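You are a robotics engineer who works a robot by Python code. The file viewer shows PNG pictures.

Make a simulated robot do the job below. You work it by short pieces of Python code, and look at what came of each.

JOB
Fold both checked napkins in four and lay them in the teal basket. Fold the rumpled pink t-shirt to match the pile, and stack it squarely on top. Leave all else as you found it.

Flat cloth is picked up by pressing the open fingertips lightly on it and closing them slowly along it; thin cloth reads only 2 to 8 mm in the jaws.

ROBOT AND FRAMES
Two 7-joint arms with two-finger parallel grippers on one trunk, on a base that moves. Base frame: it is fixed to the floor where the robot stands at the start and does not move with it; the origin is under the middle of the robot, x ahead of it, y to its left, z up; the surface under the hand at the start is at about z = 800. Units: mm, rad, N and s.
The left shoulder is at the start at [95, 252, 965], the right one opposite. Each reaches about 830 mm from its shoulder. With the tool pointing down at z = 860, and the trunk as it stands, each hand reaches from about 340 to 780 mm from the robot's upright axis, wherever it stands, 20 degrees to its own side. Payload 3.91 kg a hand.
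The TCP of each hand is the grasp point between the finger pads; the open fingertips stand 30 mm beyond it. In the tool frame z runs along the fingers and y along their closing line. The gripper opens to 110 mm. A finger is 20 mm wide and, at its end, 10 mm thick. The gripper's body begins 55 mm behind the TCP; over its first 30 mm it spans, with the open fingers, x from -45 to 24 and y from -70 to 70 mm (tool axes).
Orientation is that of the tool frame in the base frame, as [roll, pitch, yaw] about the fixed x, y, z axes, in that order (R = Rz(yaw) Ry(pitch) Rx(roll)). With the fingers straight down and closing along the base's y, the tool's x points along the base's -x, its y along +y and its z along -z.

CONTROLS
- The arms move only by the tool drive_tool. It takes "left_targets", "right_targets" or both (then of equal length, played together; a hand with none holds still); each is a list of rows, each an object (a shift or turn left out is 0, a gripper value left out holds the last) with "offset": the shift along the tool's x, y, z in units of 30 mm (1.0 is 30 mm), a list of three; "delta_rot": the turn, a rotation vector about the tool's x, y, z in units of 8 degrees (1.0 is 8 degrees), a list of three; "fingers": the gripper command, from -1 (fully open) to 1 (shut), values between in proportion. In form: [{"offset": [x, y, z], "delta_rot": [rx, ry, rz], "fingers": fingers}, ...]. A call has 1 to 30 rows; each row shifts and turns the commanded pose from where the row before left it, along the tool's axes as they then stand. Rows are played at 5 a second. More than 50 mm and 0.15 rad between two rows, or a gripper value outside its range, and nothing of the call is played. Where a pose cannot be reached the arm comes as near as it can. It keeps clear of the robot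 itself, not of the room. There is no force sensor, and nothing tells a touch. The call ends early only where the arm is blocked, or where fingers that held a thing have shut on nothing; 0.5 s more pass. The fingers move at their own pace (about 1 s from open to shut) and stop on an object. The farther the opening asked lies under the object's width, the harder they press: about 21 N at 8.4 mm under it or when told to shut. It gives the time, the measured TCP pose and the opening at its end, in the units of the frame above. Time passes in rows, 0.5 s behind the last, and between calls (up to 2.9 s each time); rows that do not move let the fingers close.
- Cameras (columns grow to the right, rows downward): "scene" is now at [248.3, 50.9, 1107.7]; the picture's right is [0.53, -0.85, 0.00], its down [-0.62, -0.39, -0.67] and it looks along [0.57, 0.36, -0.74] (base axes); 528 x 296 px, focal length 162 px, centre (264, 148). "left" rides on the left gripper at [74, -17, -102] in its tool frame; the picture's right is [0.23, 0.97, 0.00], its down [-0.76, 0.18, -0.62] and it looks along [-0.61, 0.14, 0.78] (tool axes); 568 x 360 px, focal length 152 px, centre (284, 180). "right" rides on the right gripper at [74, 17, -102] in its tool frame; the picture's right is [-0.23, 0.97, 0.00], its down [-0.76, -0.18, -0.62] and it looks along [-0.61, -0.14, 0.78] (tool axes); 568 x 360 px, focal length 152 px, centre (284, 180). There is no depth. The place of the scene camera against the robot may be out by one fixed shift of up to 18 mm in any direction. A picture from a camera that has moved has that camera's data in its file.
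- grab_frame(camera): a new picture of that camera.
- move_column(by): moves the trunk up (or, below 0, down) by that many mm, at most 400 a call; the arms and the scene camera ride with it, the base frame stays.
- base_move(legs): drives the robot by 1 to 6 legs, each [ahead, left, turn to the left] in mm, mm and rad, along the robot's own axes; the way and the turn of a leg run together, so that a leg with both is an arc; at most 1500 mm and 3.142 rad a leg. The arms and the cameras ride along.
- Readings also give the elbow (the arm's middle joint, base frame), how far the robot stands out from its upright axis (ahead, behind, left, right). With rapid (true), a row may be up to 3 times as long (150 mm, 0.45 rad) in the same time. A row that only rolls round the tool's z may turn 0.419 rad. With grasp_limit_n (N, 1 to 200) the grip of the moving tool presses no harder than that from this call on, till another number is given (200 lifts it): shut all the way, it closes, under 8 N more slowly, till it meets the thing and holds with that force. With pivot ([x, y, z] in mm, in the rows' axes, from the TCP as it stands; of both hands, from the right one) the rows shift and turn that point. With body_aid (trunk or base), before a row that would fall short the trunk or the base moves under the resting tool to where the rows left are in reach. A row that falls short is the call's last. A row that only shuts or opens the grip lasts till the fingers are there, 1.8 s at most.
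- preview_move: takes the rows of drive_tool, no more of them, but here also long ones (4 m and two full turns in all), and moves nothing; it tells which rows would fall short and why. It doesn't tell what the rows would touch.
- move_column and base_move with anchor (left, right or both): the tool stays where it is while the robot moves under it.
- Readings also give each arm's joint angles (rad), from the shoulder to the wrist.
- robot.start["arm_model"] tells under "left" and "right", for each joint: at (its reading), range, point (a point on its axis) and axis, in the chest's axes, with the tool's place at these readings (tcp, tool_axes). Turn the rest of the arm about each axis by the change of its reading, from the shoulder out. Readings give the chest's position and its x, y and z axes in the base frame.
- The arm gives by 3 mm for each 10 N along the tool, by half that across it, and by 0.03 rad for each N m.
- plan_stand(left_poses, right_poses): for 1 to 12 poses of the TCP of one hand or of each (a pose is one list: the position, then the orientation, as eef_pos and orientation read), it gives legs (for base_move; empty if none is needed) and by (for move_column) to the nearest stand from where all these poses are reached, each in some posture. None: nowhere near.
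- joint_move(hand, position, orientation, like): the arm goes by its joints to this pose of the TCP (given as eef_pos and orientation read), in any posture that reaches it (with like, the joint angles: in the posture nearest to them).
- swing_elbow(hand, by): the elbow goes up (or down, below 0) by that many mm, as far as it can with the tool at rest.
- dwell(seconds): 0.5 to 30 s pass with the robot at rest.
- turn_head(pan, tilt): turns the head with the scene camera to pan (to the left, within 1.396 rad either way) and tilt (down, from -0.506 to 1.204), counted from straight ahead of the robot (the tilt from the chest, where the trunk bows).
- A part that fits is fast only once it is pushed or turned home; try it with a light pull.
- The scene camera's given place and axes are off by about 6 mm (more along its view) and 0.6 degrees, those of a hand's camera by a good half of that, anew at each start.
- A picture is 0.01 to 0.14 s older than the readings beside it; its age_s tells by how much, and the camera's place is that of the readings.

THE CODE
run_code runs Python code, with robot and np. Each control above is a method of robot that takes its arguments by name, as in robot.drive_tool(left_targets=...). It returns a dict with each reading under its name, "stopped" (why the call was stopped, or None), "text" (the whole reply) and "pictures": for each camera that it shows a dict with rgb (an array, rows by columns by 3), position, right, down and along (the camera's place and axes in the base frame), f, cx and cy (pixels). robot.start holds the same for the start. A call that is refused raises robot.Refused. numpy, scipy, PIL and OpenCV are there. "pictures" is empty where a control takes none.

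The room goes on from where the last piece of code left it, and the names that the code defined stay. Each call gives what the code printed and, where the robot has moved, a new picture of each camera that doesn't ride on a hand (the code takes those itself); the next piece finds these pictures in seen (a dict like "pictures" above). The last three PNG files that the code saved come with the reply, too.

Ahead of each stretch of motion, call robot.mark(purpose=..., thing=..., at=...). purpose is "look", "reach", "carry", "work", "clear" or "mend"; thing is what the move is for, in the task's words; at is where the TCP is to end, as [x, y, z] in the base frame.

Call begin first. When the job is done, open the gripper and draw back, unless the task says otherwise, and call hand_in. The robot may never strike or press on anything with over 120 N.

Request:
begin()

```text
The code runs in /workdir/runs/start0.
clock: 0.0
left_eef_pos: [347.1, 451.8, 1023.1]
left_orientation: [3.14, -0.005, -3.135]
left_grip_width: 110.0
left_joint angles: [1.028, 2.166, 0.012, 1.962, 2.253, -1.723, 0.339]
left_elbow: [56.0, 527.0, 1149.0]
right_eef_pos: [505.3, 8.7, 989.2]
right_orientation: [-3.139, 0.003, 3.136]
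right_grip_width: 110.0
right_joint angles: [2.704, 0.148, -1.56, 1.386, -1.122, 1.731, -1.859]
right_elbow: [391.9, -271.0, 1118.0]
trunk travel left (down, up): [-223.0, 291.0]
robot x, y, heading: [-1.7, 1.3, 0.001]
stands out: [550.0, 320.0, 600.0, 330.0]
chest position: [79.4, 0.2, 976.7]
chest axes: [[0.7917, 0.0, -0.6109], [0.0, 1.0, 0.0], [0.6109, 0.0, 0.7917]]
head pan, tilt: [0.564, 0.831]
at 0 s; pictures: scene
```

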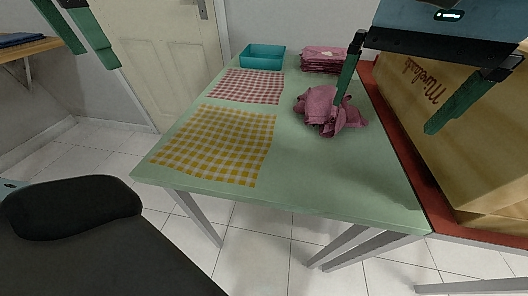

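```python
from PIL import Image
import json
print({k:(v if k not in('pictures',) else list(v.keys())) for k,v in robot.start.items()})
def save(p,name,s=3):
    im=Image.fromarray(np.asarray(p['rgb']).astype(np.uint8))
    im=im.resize((im.width*s,im.height*s),Image.LANCZOS); im.save(name)
P={}
for c in ['scene','left','right']:
    r=robot.grab_frame(camera=c)
    p=r['pictures'][c]; P[c]=p
    print(c,{k:v for k,v in p.items() if k!='rgb'})
    save(p,c+'.png')
```

```text
{'stopped': None, 'text': 'clock: 0.0\nleft_eef_pos: [347.1, 451.8, 1023.1]\nleft_orientation: [3.14, -0.005, -3.135]\nleft_grip_width: 110.0\nleft_joint angles: [1.028, 2.166, 0.012, 1.962, 2.253, -1.723, 0.339]\nleft_elbow: [56.0, 527.0, 1149.0]\nright_eef_pos: [505.3, 8.7, 989.2]\nright_orientation: [-3.139, 0.003, 3.136]\nright_grip_width: 110.0\nright_joint angles: [2.704, 0.148, -1.56, 1.386, -1.122, 1.731, -1.859]\nright_elbow: [391.9, -271.0, 1118.0]\ntrunk travel left (down, up): [-223.0, 291.0]\nrobot x, y, heading: [-1.7, 1.3, 0.001]\nstands out: [550.0, 320.0, 600.0, 330.0]\nchest position: [79.4, 0.2, 976.7]\nchest axes: [[0.7917, 0.0, -0.6109], [0.0, 1.0, 0.0], [0.6109, 0.0, 0.7917]]\nhead pan, tilt: [0.564, 0.831]', 'clock': 0.0, 'left_eef_pos': [347.1, 451.8, 1023.1], 'left_orientation': [3.14, -0.005, -3.135], 'left_grip_width': 110.0, 'left_joint angles': [1.028, 2.166, 0.012, 1.962, 2.253, -1.723, 0.339], 'left_elbow': [56.0, 527.0, 1149.0], 'right_eef_pos': [505.3, 8.7, 989.2], 'right_orientation': [-3.139, 0.003, 3.136], 'right_grip_width': 110.0, 'right_joint angles': [2.704, 0.148, -1.56, 1.386, -1.122, 1.731, -1.859], 'right_elbow': [391.9, -271.0, 1118.0], 'trunk travel left (down, up)': [-223.0, 291.0], 'robot x, y, heading': [-1.7, 1.3, 0.001], 'stands out': [550.0, 320.0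, 600.0, 330.0], 'chest position': [79.4, 0.2, 976.7], 'chest axes': [[0.7917, 0.0, -0.6109], [0.0, 1.0, 0.0], [0.6109, 0.0, 0.7917]], 'head pan, tilt': [0.564, 0.831], 'pictures': ['scene', 'right', 'left'], 'arm_model': {'left': {'at': [1.02852, 2.16526, 0.01222, 1.96158, 2.25339, -1.72247, 0.33859], 'range': [[-1.15192, 2.96706], [-0.40143, 2.56563], [-2.56563, 2.56563], [0.03491, 2.51327], [-2.86234, 2.86234], [-2.00713, 2.00713], [-3.00197, 3.00197]], 'point': [[20.0, 182.0, 0.0], [20.0, 252.0, 0.0], [-27.9, 334.7, 28.9], [-124.4, 527.5, 122.1], [-67.9, 518.8, 207.4], [68.3, 451.5, 350.9], [101.7, 451.6, 307.1]], 'axis': [[0.0, -1.0, 0.0], [0.5161, 0.0, 0.8565], [0.4797, -0.8284, -0.2891], [0.7158, 0.5601, -0.4171], [-0.6519, 0.3218, -0.6866], [-0.2573, -0.9456, -0.199], [-0.6066, -0.0022, 0.795]], 'slides': [False, False, False, False, False, False, False], 'tcp': [183.6, 451.9, 199.8], 'tool_axes': [[-0.795, -0.0073, -0.6066], [-0.0071, 1.0, -0.0027], [0.6066, 0.0022, -0.795]]}, 'right': {'at': [2.70352, 0.14783, -1.5605, 1.38579, -1.12294, 1.73206, -1.8593], 'range': [[-1.15192, 2.96706], [-0.40143, 2.56563], [-2.56563, 2.56563], [0.03491, 2.51327], [-2.86234, 2.86234], [-2.00713, 2.00713], [-3.00197, 3.00197]], 'point': [[20.0, -182.0, 0.0], [20.0, -252.0, 0.0], [61.9, -266.7, 89.4], [161.2, -271.3, 302.2], [186.0, -188.2, 357.4], [213.1, 9.2, 420.1], [246.8, 9.0, 376.6]], 'axis': [[0.0, -1.0, 0.0], [0.9056, 0.0, -0.4242], [0.4196, -0.1473, 0.8957], [-0.9061, -0.0102, 0.4228], [0.1295, 0.9451, 0.3002], [-0.7553, 0.2901, -0.5877], [0.6133, -0.0031, -0.7898]], 'slides': [False, False, False, False, False, False, False], 'tcp': [329.6, 8.6, 270.0], 'tool_axes': [[-0.7898, 0.0059, -0.6133], [0.0066, 1.0, 0.0012], [0.6133, -0.0031, -0.7898]]}}}
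scene {'position': array([ 248.3,   50.9, 1107.7]), 'right': array([ 0.534 , -0.8455,  0.    ]), 'down': array([-0.6246, -0.3944, -0.674 ]), 'along': array([ 0.5699,  0.3599, -0.7387]), 'f': 162.1, 'cx': 264.0, 'cy': 148.0, 'age_s': 0.109}
left {'position': array([ 273.2,  433. , 1124.5]), 'right': array([-0.2358,  0.9718,  0.0044]), 'down': array([0.7636, 0.1825, 0.6194]), 'along': array([ 0.6012,  0.1493, -0.7851]), 'f': 152.1, 'cx': 284.0, 'cy': 180.0, 'age_s': 0.118}
right {'position': array([ 431.5,   26.7, 1091.8]), 'right': array([ 0.2315,  0.9729, -0.0014]), 'down': array([ 0.7592, -0.1798,  0.6255]), 'along': array([ 0.6083, -0.1458, -0.7802]), 'f': 152.1, 'cx': 284.0, 'cy': 180.0, 'age_s': 0.12}
at 0 s; pictures: scene.png, left.png, right.png
```

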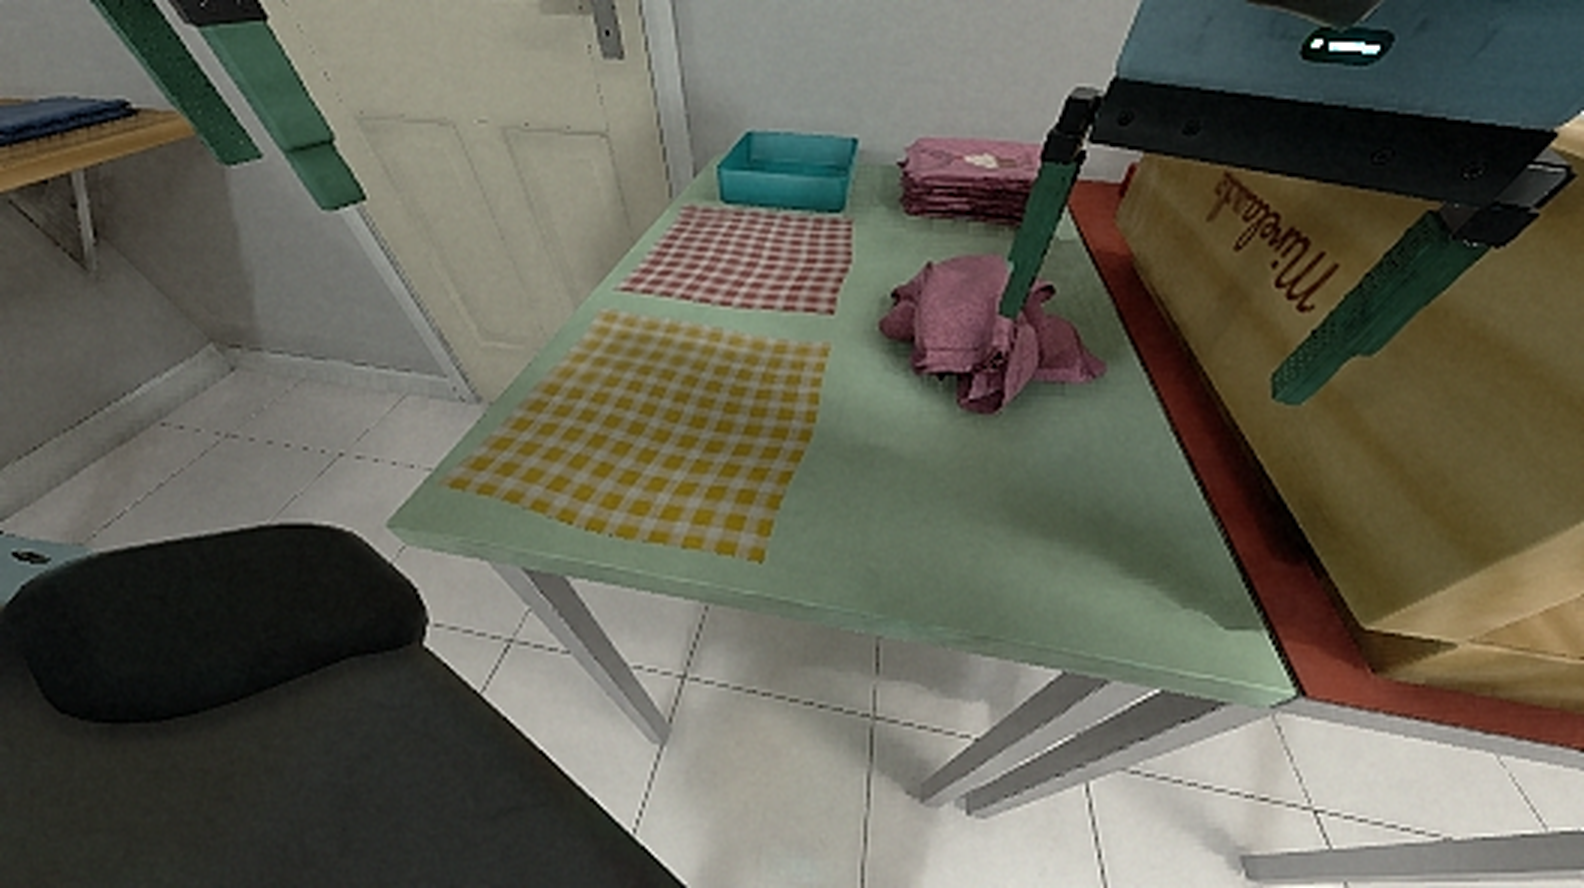

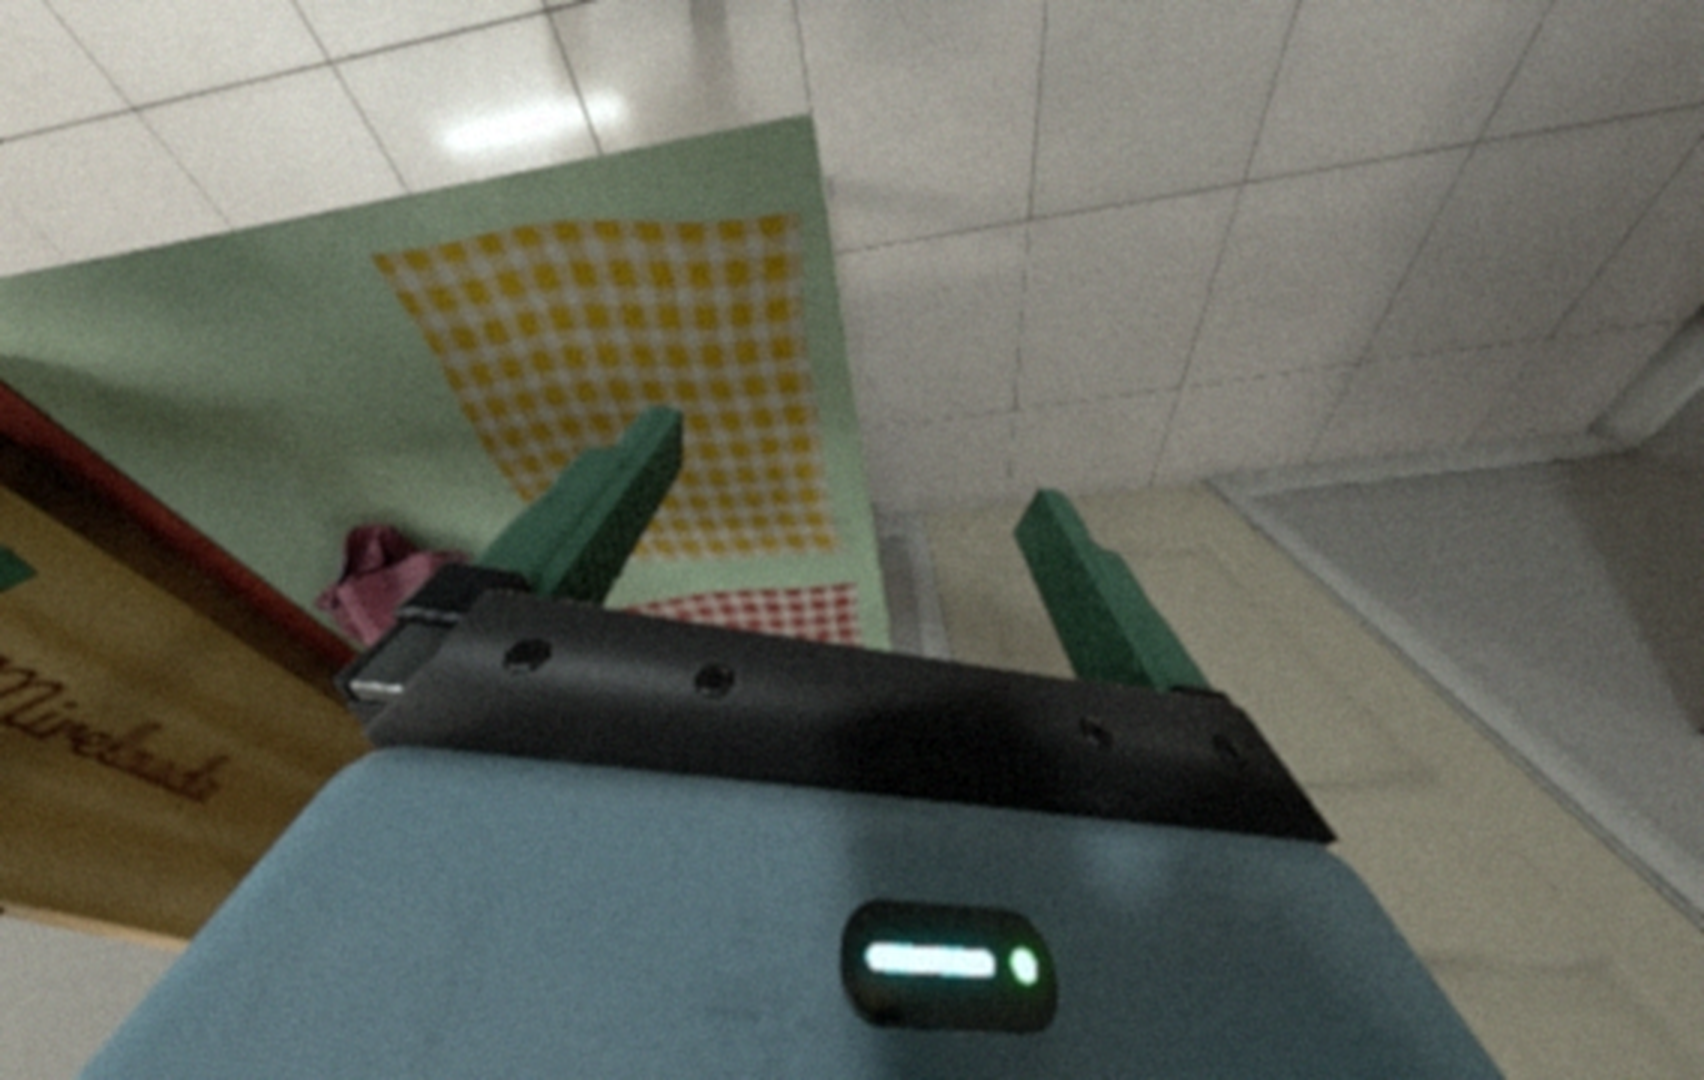

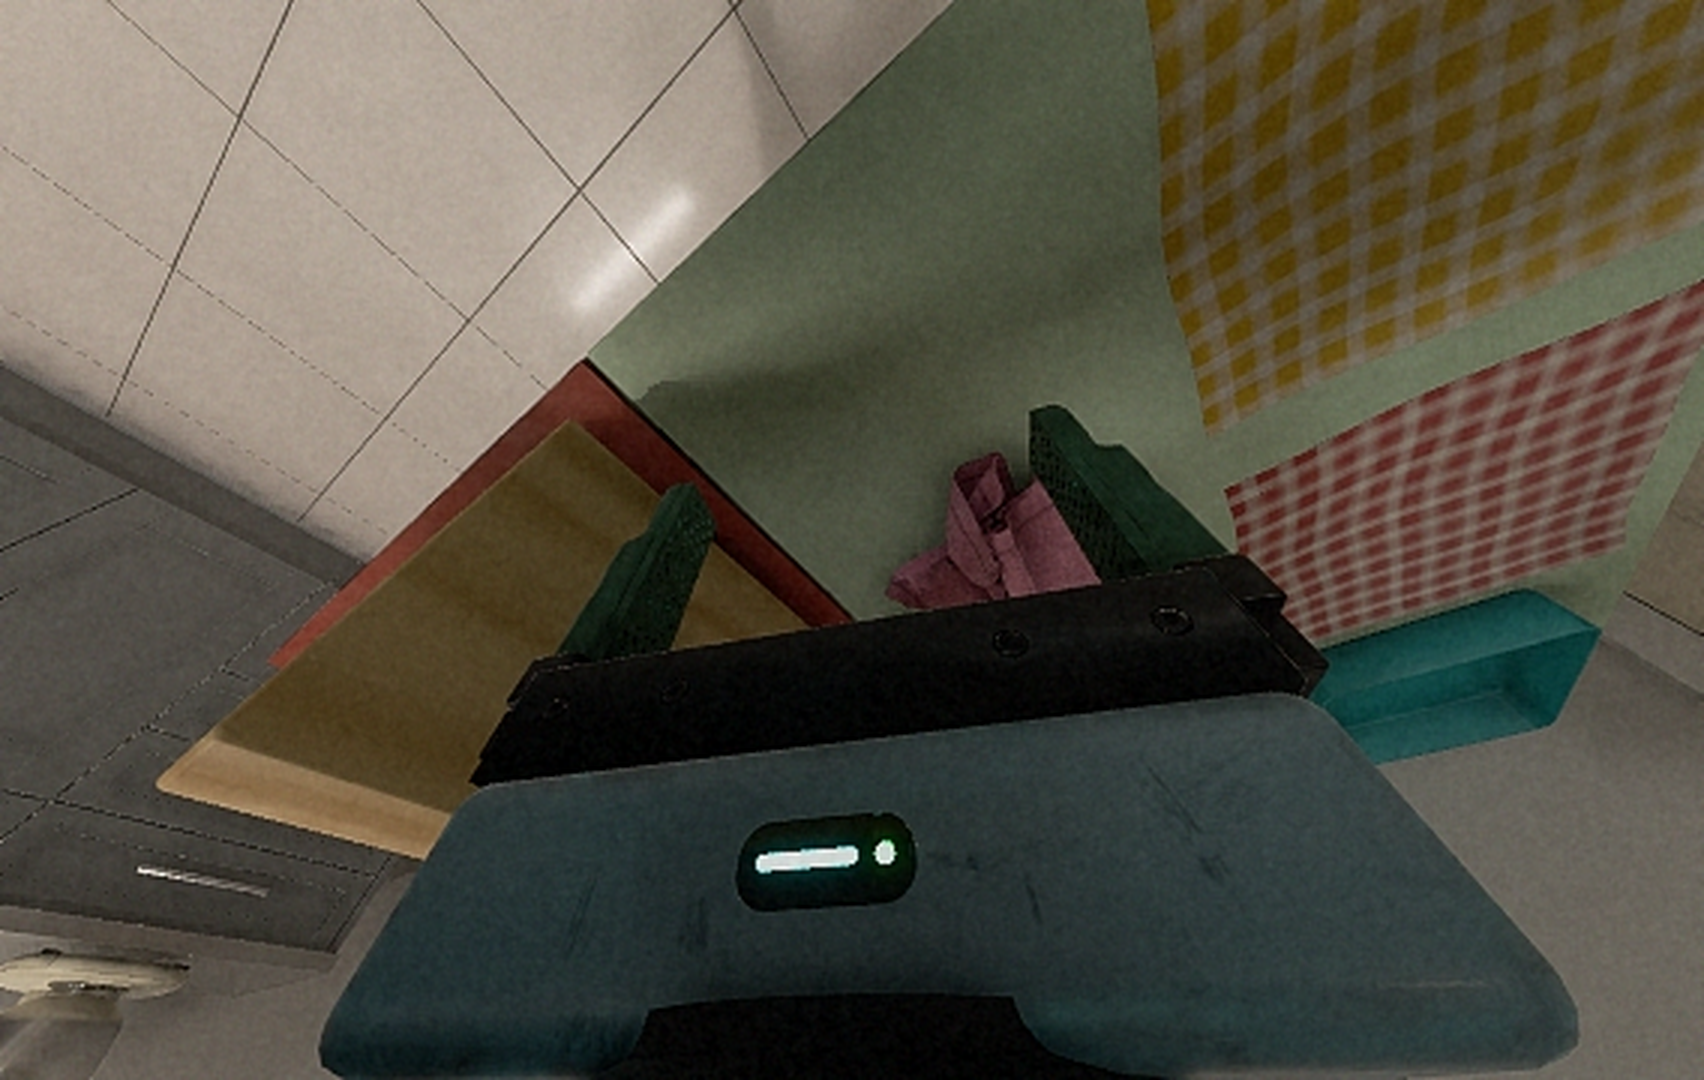

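```python
import cv2
from PIL import ImageDraw
def ray(p,u,v):
    d=np.array(p['along'])+np.array(p['right'])*(u-p['cx'])/p['f']+np.array(p['down'])*(v-p['cy'])/p['f']
    return np.array(p['position'],float),d/np.linalg.norm(d)
def onz(p,u,v,z=800):
    o,d=ray(p,u,v); return o+d*(z-o[2])/d[2]
def proj(p,X):
    X=np.asarray(X,float)-np.array(p['position'])
    a=X@np.array(p['along'])
    return np.stack([p['cx']+p['f']*(X@np.array(p['right']))/a,p['cy']+p['f']*(X@np.array(p['down']))/a],-1),a
def tri(obs):
    A=np.zeros((3,3));b=np.zeros(3)
    for p,u,v in obs:
        o,d=ray(p,u,v);M=np.eye(3)-np.outer(d,d);A+=M;b+=M@o
    X=np.linalg.solve(A,b)
    return X,[np.round(proj(p,X)[0]-[u,v],1) for p,u,v in obs]
def ortho(p,x0,x1,y0,y1,z=800,s=1.0,name=None,grid=100):
    # image up = +x, left = +y
    xs=np.arange(x1,x0,-1/s); ys=np.arange(y1,y0,-1/s)
    X,Y=np.meshgrid(xs,ys,indexing='ij')
    uv,a=proj(p,np.stack([X,Y,np.full_like(X,z)],-1))
    uv[a<=1]=-100
    im=cv2.remap(np.asarray(p['rgb']).astype(np.uint8),(uv[...,0]-0.5).astype(np.float32),(uv[...,1]-0.5).astype(np.float32),cv2.INTER_CUBIC)
    I=Image.fromarray(im);D=ImageDraw.Draw(I,'RGBA')
    if grid:
        for x in range(int(np.ceil(x0/grid))*grid,int(x1),grid):
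            D.line([(0,(x1-x)*s),(I.width,(x1-x)*s)],fill=(255,255,255,70));D.text((2,(x1-x)*s),str(x),fill=(255,255,0,255))
        for y in range(int(np.ceil(y0/grid))*grid,int(y1),grid):
            D.line([((y1-y)*s,0),((y1-y)*s,I.height)],fill=(255,255,255,70));D.text(((y1-y)*s+2,2),str(y),fill=(255,255,0,255))
    if name:I.save(name)
    return I
S,L,R=P['scene'],P['left'],P['right']
print('tableNL',tri([(S,388/3,524/3),(L,810/3,115/3)]))
print('tableNR',tri([(S,1296/3,695/3),(R,587/3,357/3)]))
print('yel NL',tri([(S,441/3,486/3),(L,800/3,213/3)]))
print('yel NR',tri([(S,764/3,563/3),(L,372/3,255/3)]))
print('yel FR',tri([(S,830/3,345/3),(R,1209/3,439/3)]))
print('yel FL',tri([(S,600/3,311/3),(L,838/3,549/3)]))
print('red NL',tri([(S,617/3,290/3),(L,855/3,583/3)]))
print('red NR',tri([(S,836/3,315/3),(R,1225/3,487/3)]))
print('red FL',tri([(S,683/3,205/3),(R,1625/3,547/3)]))
ortho(S,100,1500,-400,1100,800,0.8,'o1.png')
ortho(L,100,1500,-400,1100,800,0.8,'o2.png')
ortho(R,100,1500,-400,1100,800,0.8,'o3.png')
```

```text
tableNL (array([254.58381063, 406.99896542, 804.64278871]), [array([-1. ,  0.6]), array([-0.4,  1.8])])
tableNR (array([ 480.67752552, -158.32493883,  792.62181389]), [array([0.3, 0.1]), array([ 0.2, -0.1])])
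yel NL (array([296.25973868, 408.72684591, 803.06900008]), [array([-0.8,  0.6]), array([-0.3,  1.3])])
yel NR (array([378.74271379, 157.94015398, 797.52621832]), [array([-0.5,  0.8]), array([-0. ,  1.2])])
yel FR (array([638.10608669, 246.32572668, 788.27747205]), [array([0.5, 0.7]), array([1.6, 0.3])])
yel FL (array([532.26594516, 483.54839924, 807.14599156]), [array([-0.3,  0.6]), array([-0.3,  0.9])])
red NL (array([580.04871256, 510.69480544, 798.98352219]), [array([-0.5,  1.1]), array([-0.4,  1.4])])
red NR (array([677.0788582 , 260.87242313, 798.8911673 ]), [array([0.5, 0.9]), array([1.8, 0.5])])
red FL (array([834.37243158, 624.80690061, 788.26268391]), [array([0.4, 0.9]), array([2.7, 0.9])])
at 0 s; pictures: o1.png, o2.png, o3.png
```

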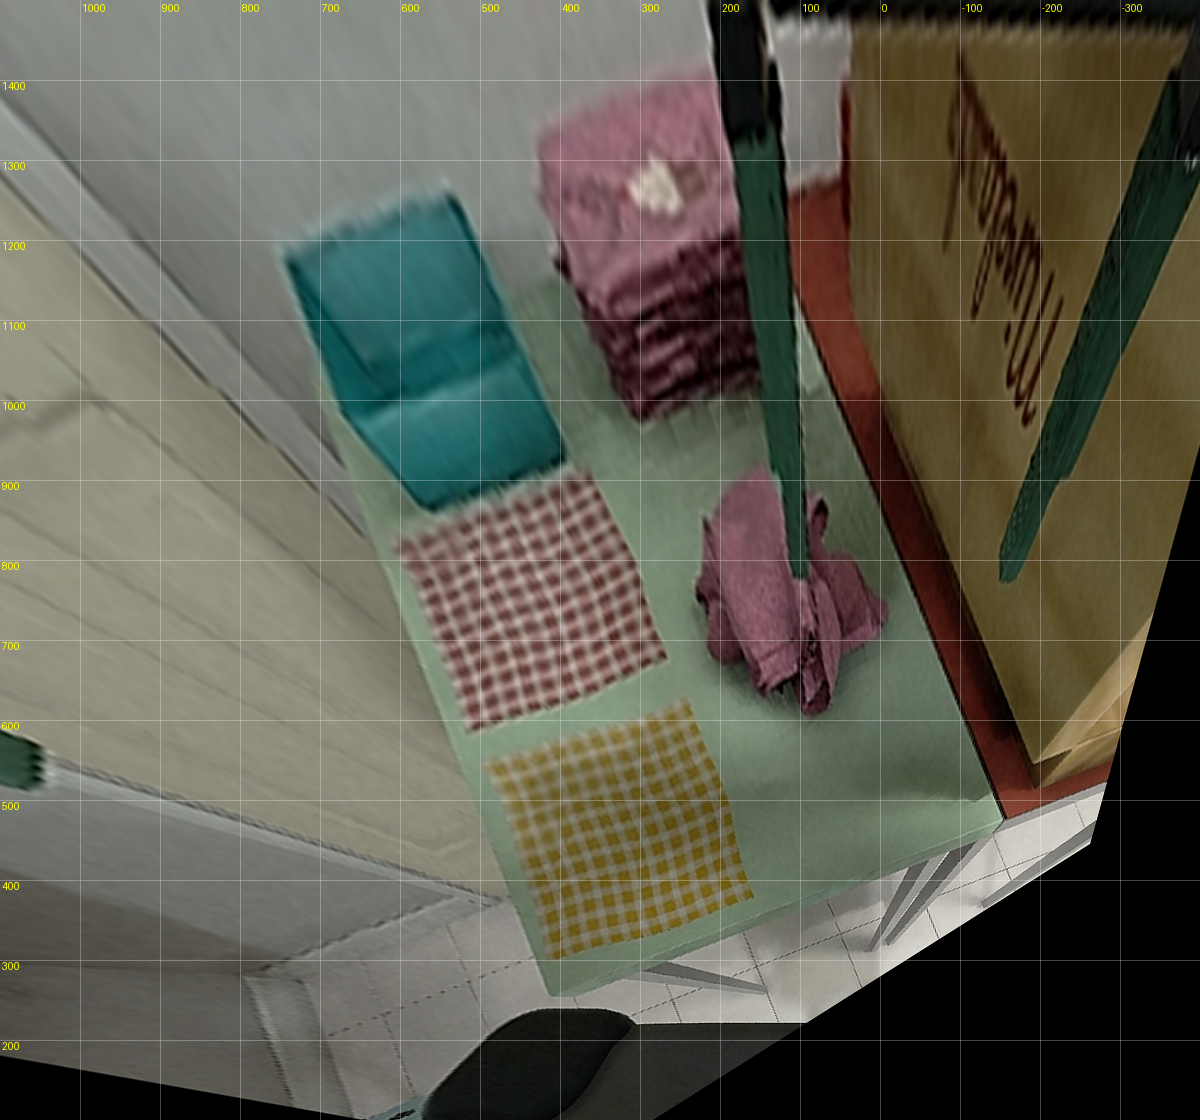

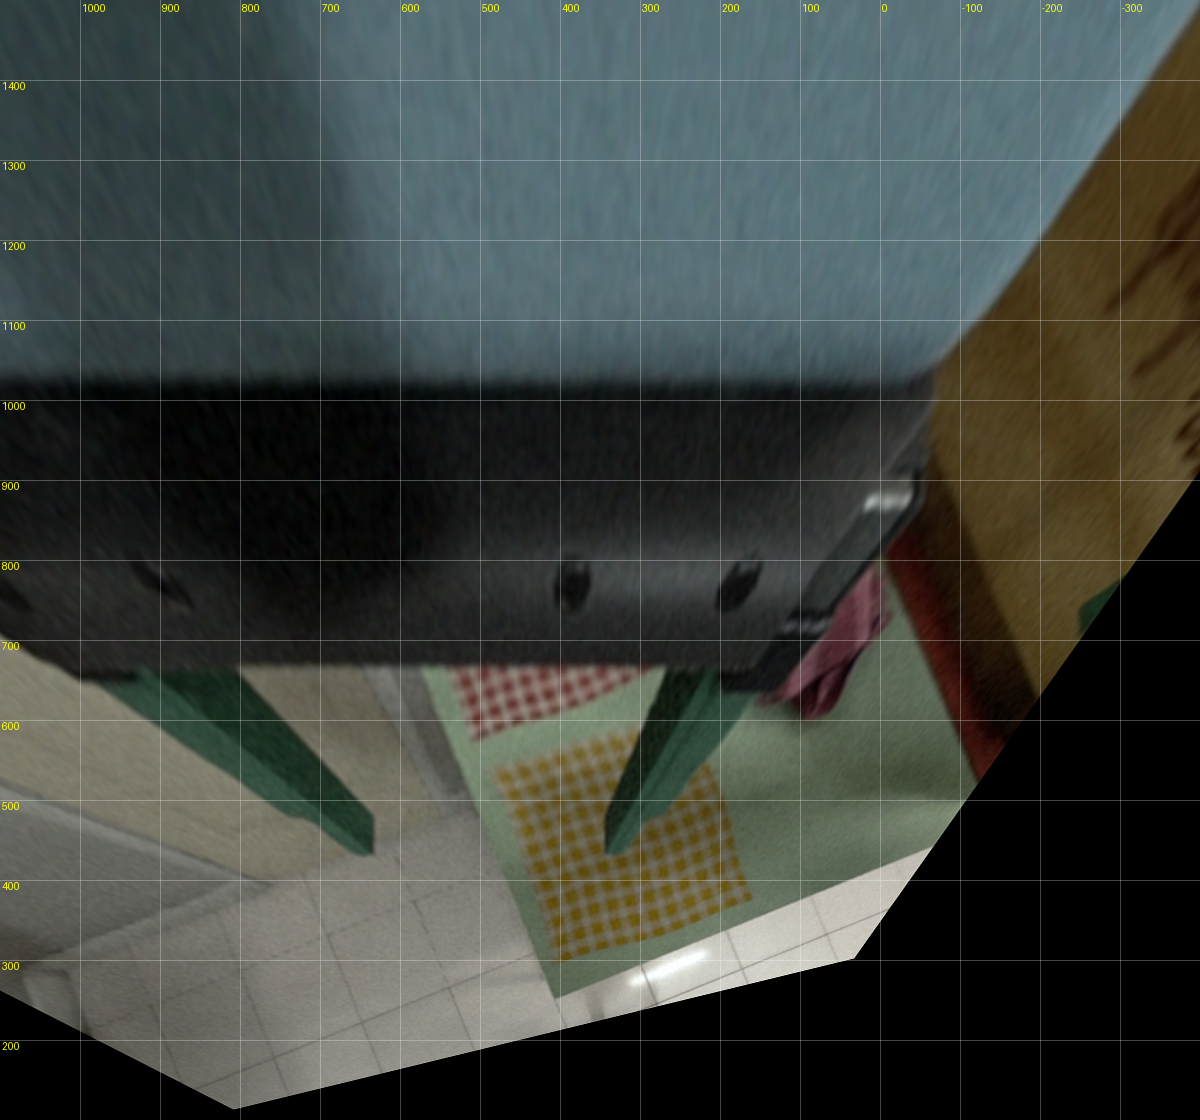

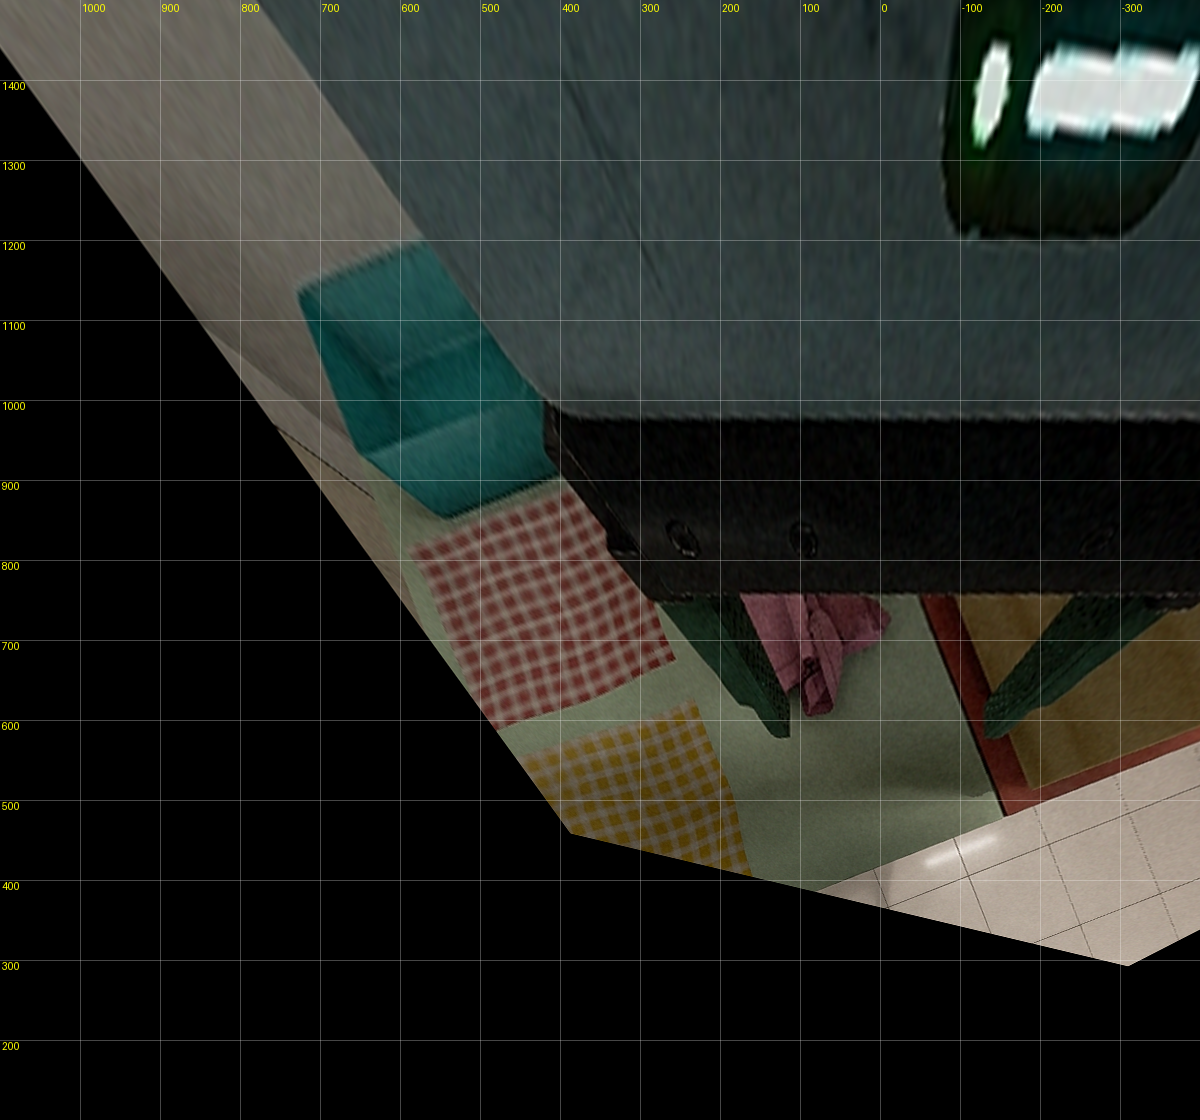

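```python
TH=0.379
U=np.array([np.cos(TH),np.sin(TH),0]);V=np.array([-np.sin(TH),np.cos(TH),0])
def uv(X): X=np.asarray(X);return np.round([X@U,X@V,X[2]],0)
for n,(a,b,z) in dict(corner=(235,365,0),doorbase=(478,402,0),lwall=(0,520,0),legNL=(665,743,0),legNR=(925,806,0),tNL=(388,524,800),tNR=(1296,695,800),tFL=(718,160,800),tFR=(1066,190,800),bNL=(724,203,800),bNR=(843,211,800),pNL=(905,216,800)).items():
    print(n,uv(onz(S,a/3,b/3,z)))
for n,(a,b,z) in dict(doorbase=(1205,482,0),corner=(1600,432,0),leg=(710,110,0)).items():
    print(n,uv(onz(L,a/3,b/3,z)))
print('basket FL top',uv(tri([(S,748/3,132/3),(R,1553/3,724/3)])[0]))
print('basket NL top',uv(tri([(S,718/3,167/3),(R,1600/3,630/3)])[0]))
print('basket NL bot',uv(tri([(S,724/3,203/3),(R,1527/3,590/3)])[0]))
Image.fromarray(S['rgb'][30:150,220:390].astype(np.uint8)).resize((170*9,120*9),Image.BICUBIC).save('z.png')
help(robot.plan_stand)
print([m for m in dir(robot) if not m.startswith('_')])
```

```text
corner [1254. 2194.    0.]
doorbase [1238. 1209.    0.]
lwall [ 578. 2191.    0.]
legNL [411. 241.   0.]
legNR [ 403. -264.    0.]
tNL [391. 288. 800.]
tNR [ 385. -318.  800.]
tFL [1194.  269.  800.]
tFR [1161. -331.  800.]
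bNL [1007.  205.  800.]
bNR [1012.   19.  800.]
pNL [1011.  -75.  800.]
doorbase [1229. 1212.    0.]
corner [1217. 2206.    0.]
leg [281.  67.   0.]
basket FL top [1216.  215.  838.]
basket NL top [1026.  213.  840.]
basket NL bot [1025.  210.  789.]
Help on function call in module __main__:

call(**given)

['Refused', 'start']
at 0 s; pictures: z.png
```

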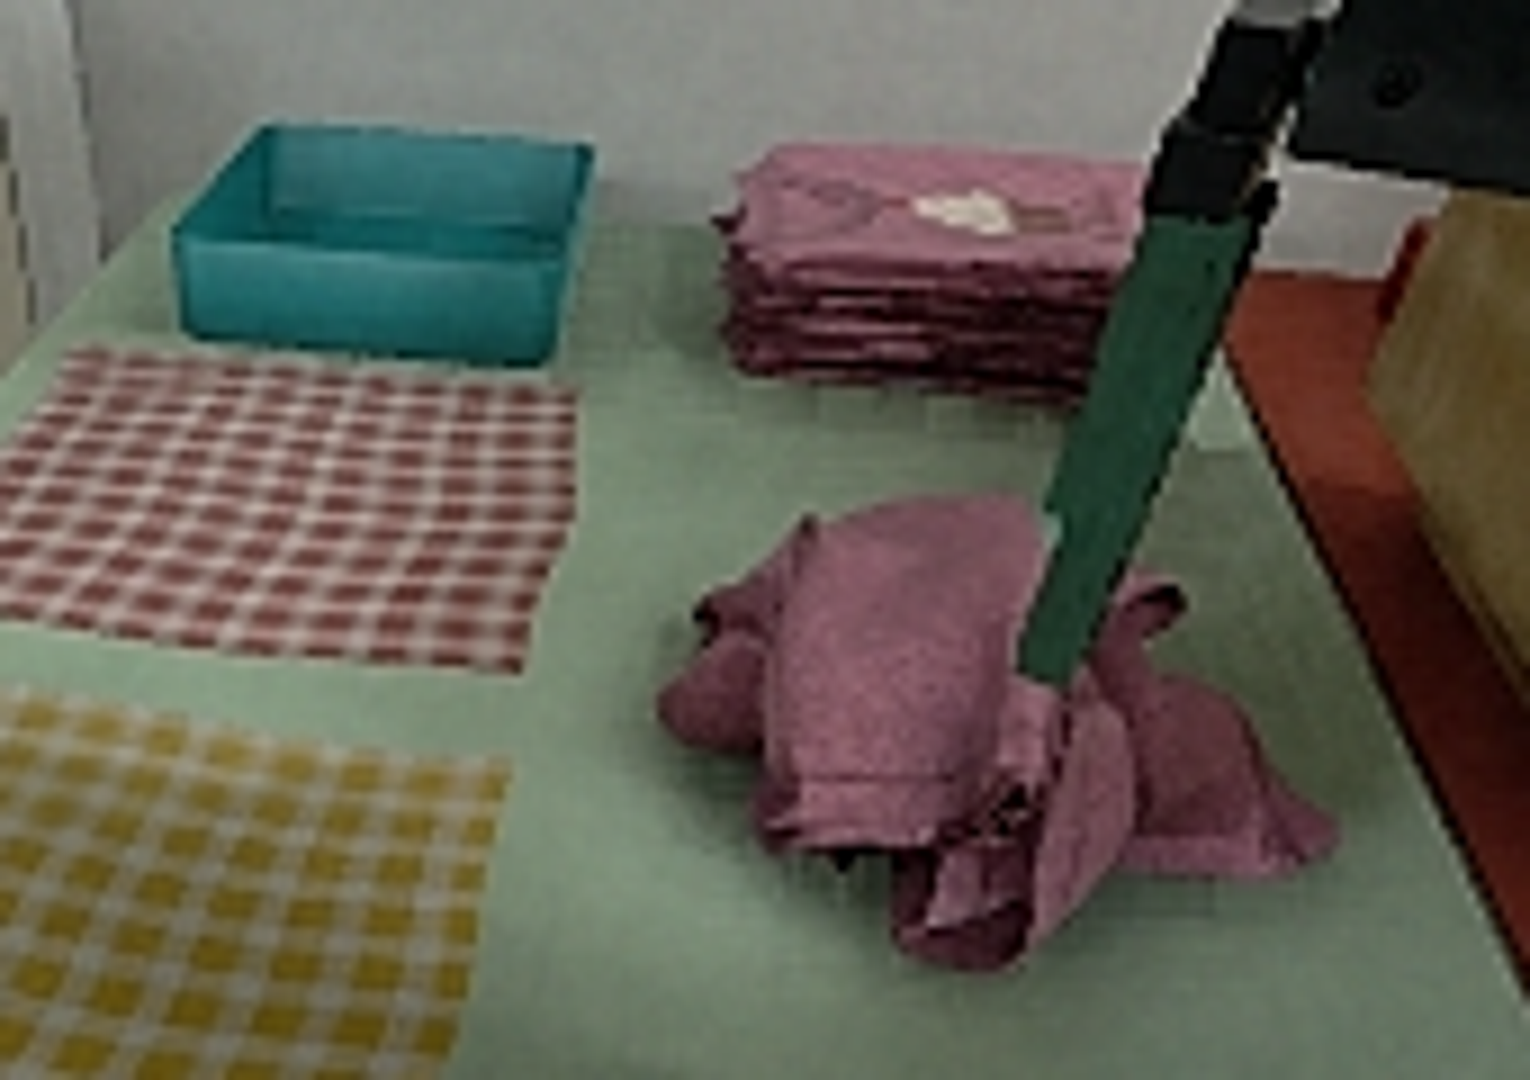

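```python
import os
print(os.cpu_count())
from scipy.spatial.transform import Rotation as Rot
AM=robot.start['arm_model']
def fk_chest(h,q):
    m=AM[h];pts=np.array(m['point'],float);ax=np.array(m['axis'],float)
    ax=ax/np.linalg.norm(ax,axis=1)[:,None]
    Rm=np.eye(3);t=np.zeros(3);out=[];axs=[]
    for i in range(7):
        p=Rm@pts[i]+t;a=Rm@ax[i];out.append(p);axs.append(a)
        Ri=Rot.from_rotvec(a*(q[i]-m['at'][i])).as_matrix()
        Rm=Ri@Rm;t=Ri@(t-p)+p
    return Rm@np.array(m['tcp'])+t,Rm@np.array(m['tool_axes']).T,np.array(out),np.array(axs)
st=robot.start
C=np.array(st['chest axes']).T;cp=np.array(st['chest position'])
for h in ['left','right']:
    p,Rm,pts,axs=fk_chest(h,st[h+'_joint angles'])
    print(h,C@p+cp,Rot.from_matrix(C@Rm).as_euler('xyz'));print(np.round(pts@C.T+cp))
    print(np.round(np.linalg.norm(np.diff(pts,axis=0),axis=1)))
def W(u,v,z): return U*u+V*v+np.array([0,0,z])
def pose(u,v,z,yaw): return list(map(float,W(u,v,z)))+[np.pi,0,float(yaw)]
yw=np.pi+TH-np.pi/2
print(robot.plan_stand(left_poses=[pose(680,250,830,yw),pose(680,20,830,yw),pose(1100,110,900,yw)],right_poses=[pose(440,250,830,yw),pose(440,20,830,yw)]))
print(robot.plan_stand(left_poses=[pose(1170,-100,900,yw),pose(1170,-270,900,yw)],right_poses=[pose(1030,-100,900,yw),pose(1030,-270,900,yw)]))
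```

```text
2
left [ 346.6525552   452.1836273  1022.59504414] [ 3.13804754 -0.00671431 -3.1337657 ]
[[  95.  182.  964.]
 [  95.  252.  964.]
 [  75.  335. 1017.]
 [  56.  528. 1150.]
 [ 152.  519. 1182.]
 [ 348.  452. 1213.]
 [ 348.  452. 1158.]]
[ 70. 100. 235. 103. 209.  55.]
right [505.09162361   9.07075755 989.44059872] [-3.14021556e+00  3.03559651e-03  3.13577799e+00]
[[  95. -182.  964.]
 [  95. -252.  964.]
 [ 183. -267. 1010.]
 [ 392. -271. 1118.]
 [ 445. -188. 1146.]
 [ 505.    9. 1179.]
 [ 505.    9. 1124.]]
[ 70. 100. 235. 103. 209.  55.]
{'stopped': None, 'text': 'legs: [[300.0, 750.0, 0.0], [0.0, 0.0, -1.047]]\nby: 100.0', 'legs': [[300.0, 750.0, 0.0], [0.0, 0.0, -1.047]], 'by': 100.0, 'pictures': {}}
{'stopped': None, 'text': 'legs: None\nby: None', 'legs': None, 'by': None, 'pictures': {}}
at 0 s; pictures: scene
```

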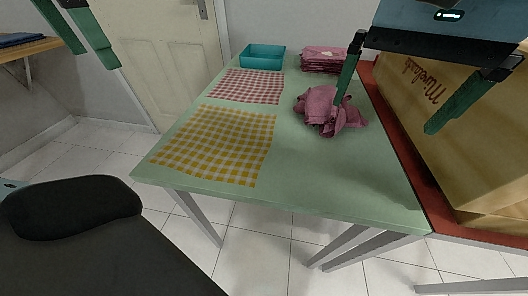

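```python
robot.mark(purpose="look",thing="floor beside the table",at=[347,452,1023])
r=robot.turn_head(pan=1.39,tilt=0.95)
print(r['text'])
p=robot.grab_frame(camera='scene')['pictures']['scene'];save(p,'s.png');S2=p
```

```text
clock: 1.6
left_eef_pos: [347.1, 451.8, 1023.1]
left_orientation: [3.14, -0.005, -3.135]
left_grip_width: 110.0
left_joint angles: [1.028, 2.166, 0.012, 1.962, 2.253, -1.723, 0.339]
left_elbow: [55.8, 527.0, 1150.1]
right_eef_pos: [505.3, 8.7, 989.2]
right_orientation: [-3.139, 0.003, 3.136]
right_grip_width: 110.0
right_joint angles: [2.704, 0.148, -1.56, 1.386, -1.122, 1.731, -1.859]
right_elbow: [391.9, -271.0, 1118.0]
trunk travel left (down, up): [-223.0, 291.0]
robot x, y, heading: [-1.7, 1.3, 0.001]
stands out: [550.0, 320.0, 600.0, 330.0]
chest position: [79.4, 0.2, 976.8]
chest axes: [[0.7917, 0.0, -0.6109], [0.0, 1.0, 0.0], [0.6109, 0.0, 0.7917]]
head pan, tilt: [1.389, 0.949]
at 2 s; pictures: scene, s.png
```

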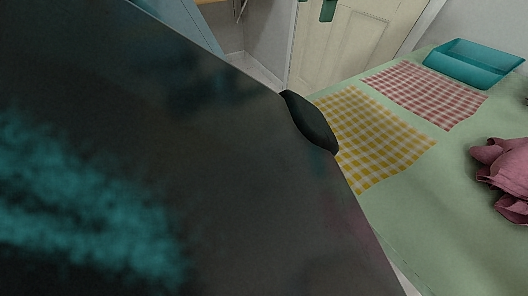

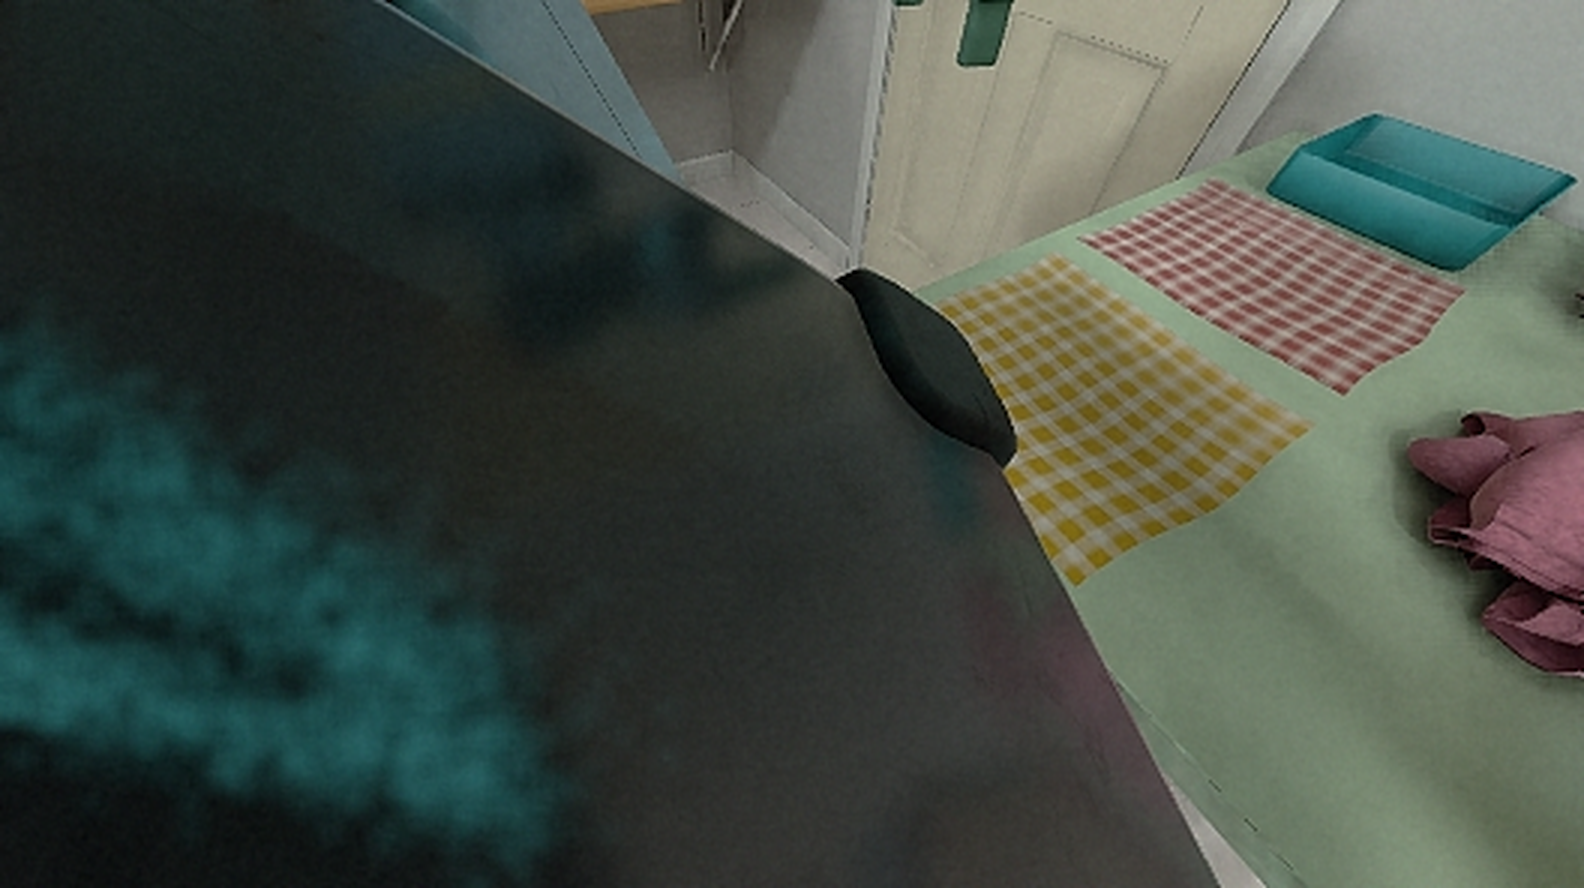

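```python
robot.mark(purpose="look",thing="floor beside the table",at=[347,452,1170])
r=robot.move_column(by=160)
print(r['text'])
r=robot.turn_head(pan=1.39,tilt=0.35)
p=robot.grab_frame(camera='scene')['pictures']['scene'];save(p,'s.png');S3=p
print({k:v for k,v in p.items() if k!='rgb'})
p=robot.grab_frame(camera='left')['pictures']['left'];save(p,'l.png',2);L3=p
p=robot.grab_frame(camera='right')['pictures']['right'];save(p,'r.png',2);R3=p
```

```text
clock: 4.0
left_eef_pos: [347.4, 451.9, 1181.5]
left_orientation: [3.138, -0.009, -3.133]
left_grip_width: 110.0
left_joint angles: [0.684, 2.087, 0.215, 1.876, 2.196, -1.787, 0.387]
left_elbow: [63.9, 538.1, 1292.0]
right_eef_pos: [506.2, 8.5, 1148.3]
right_orientation: [-3.139, 0.002, 3.136]
right_grip_width: 110.0
right_joint angles: [2.358, 0.084, -1.3, 1.248, -1.377, 1.937, -1.897]
right_elbow: [384.9, -251.0, 1224.1]
trunk travel left (down, up): [-383.0, 131.0]
robot x, y, heading: [-1.6, 1.3, 0.001]
stands out: [550.0, 300.0, 620.0, 320.0]
chest position: [50.2, -0.0, 1128.8]
chest axes: [[0.8806, -0.0001, -0.4739], [0.0001, 1.0, 0.0], [0.4739, 0.0, 0.8806]]
head pan, tilt: [1.389, 0.949]
{'position': array([ 141.8,  113.6, 1324.2]), 'right': array([ 0.9834, -0.1812,  0.    ]), 'down': array([-0.0625, -0.3389, -0.9387]), 'along': array([ 0.1701,  0.9232, -0.3447]), 'f': 162.1, 'cx': 264.0, 'cy': 148.0, 'age_s': 0.101}
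at 5 s; pictures: scene, s.png, l.png, r.png
```

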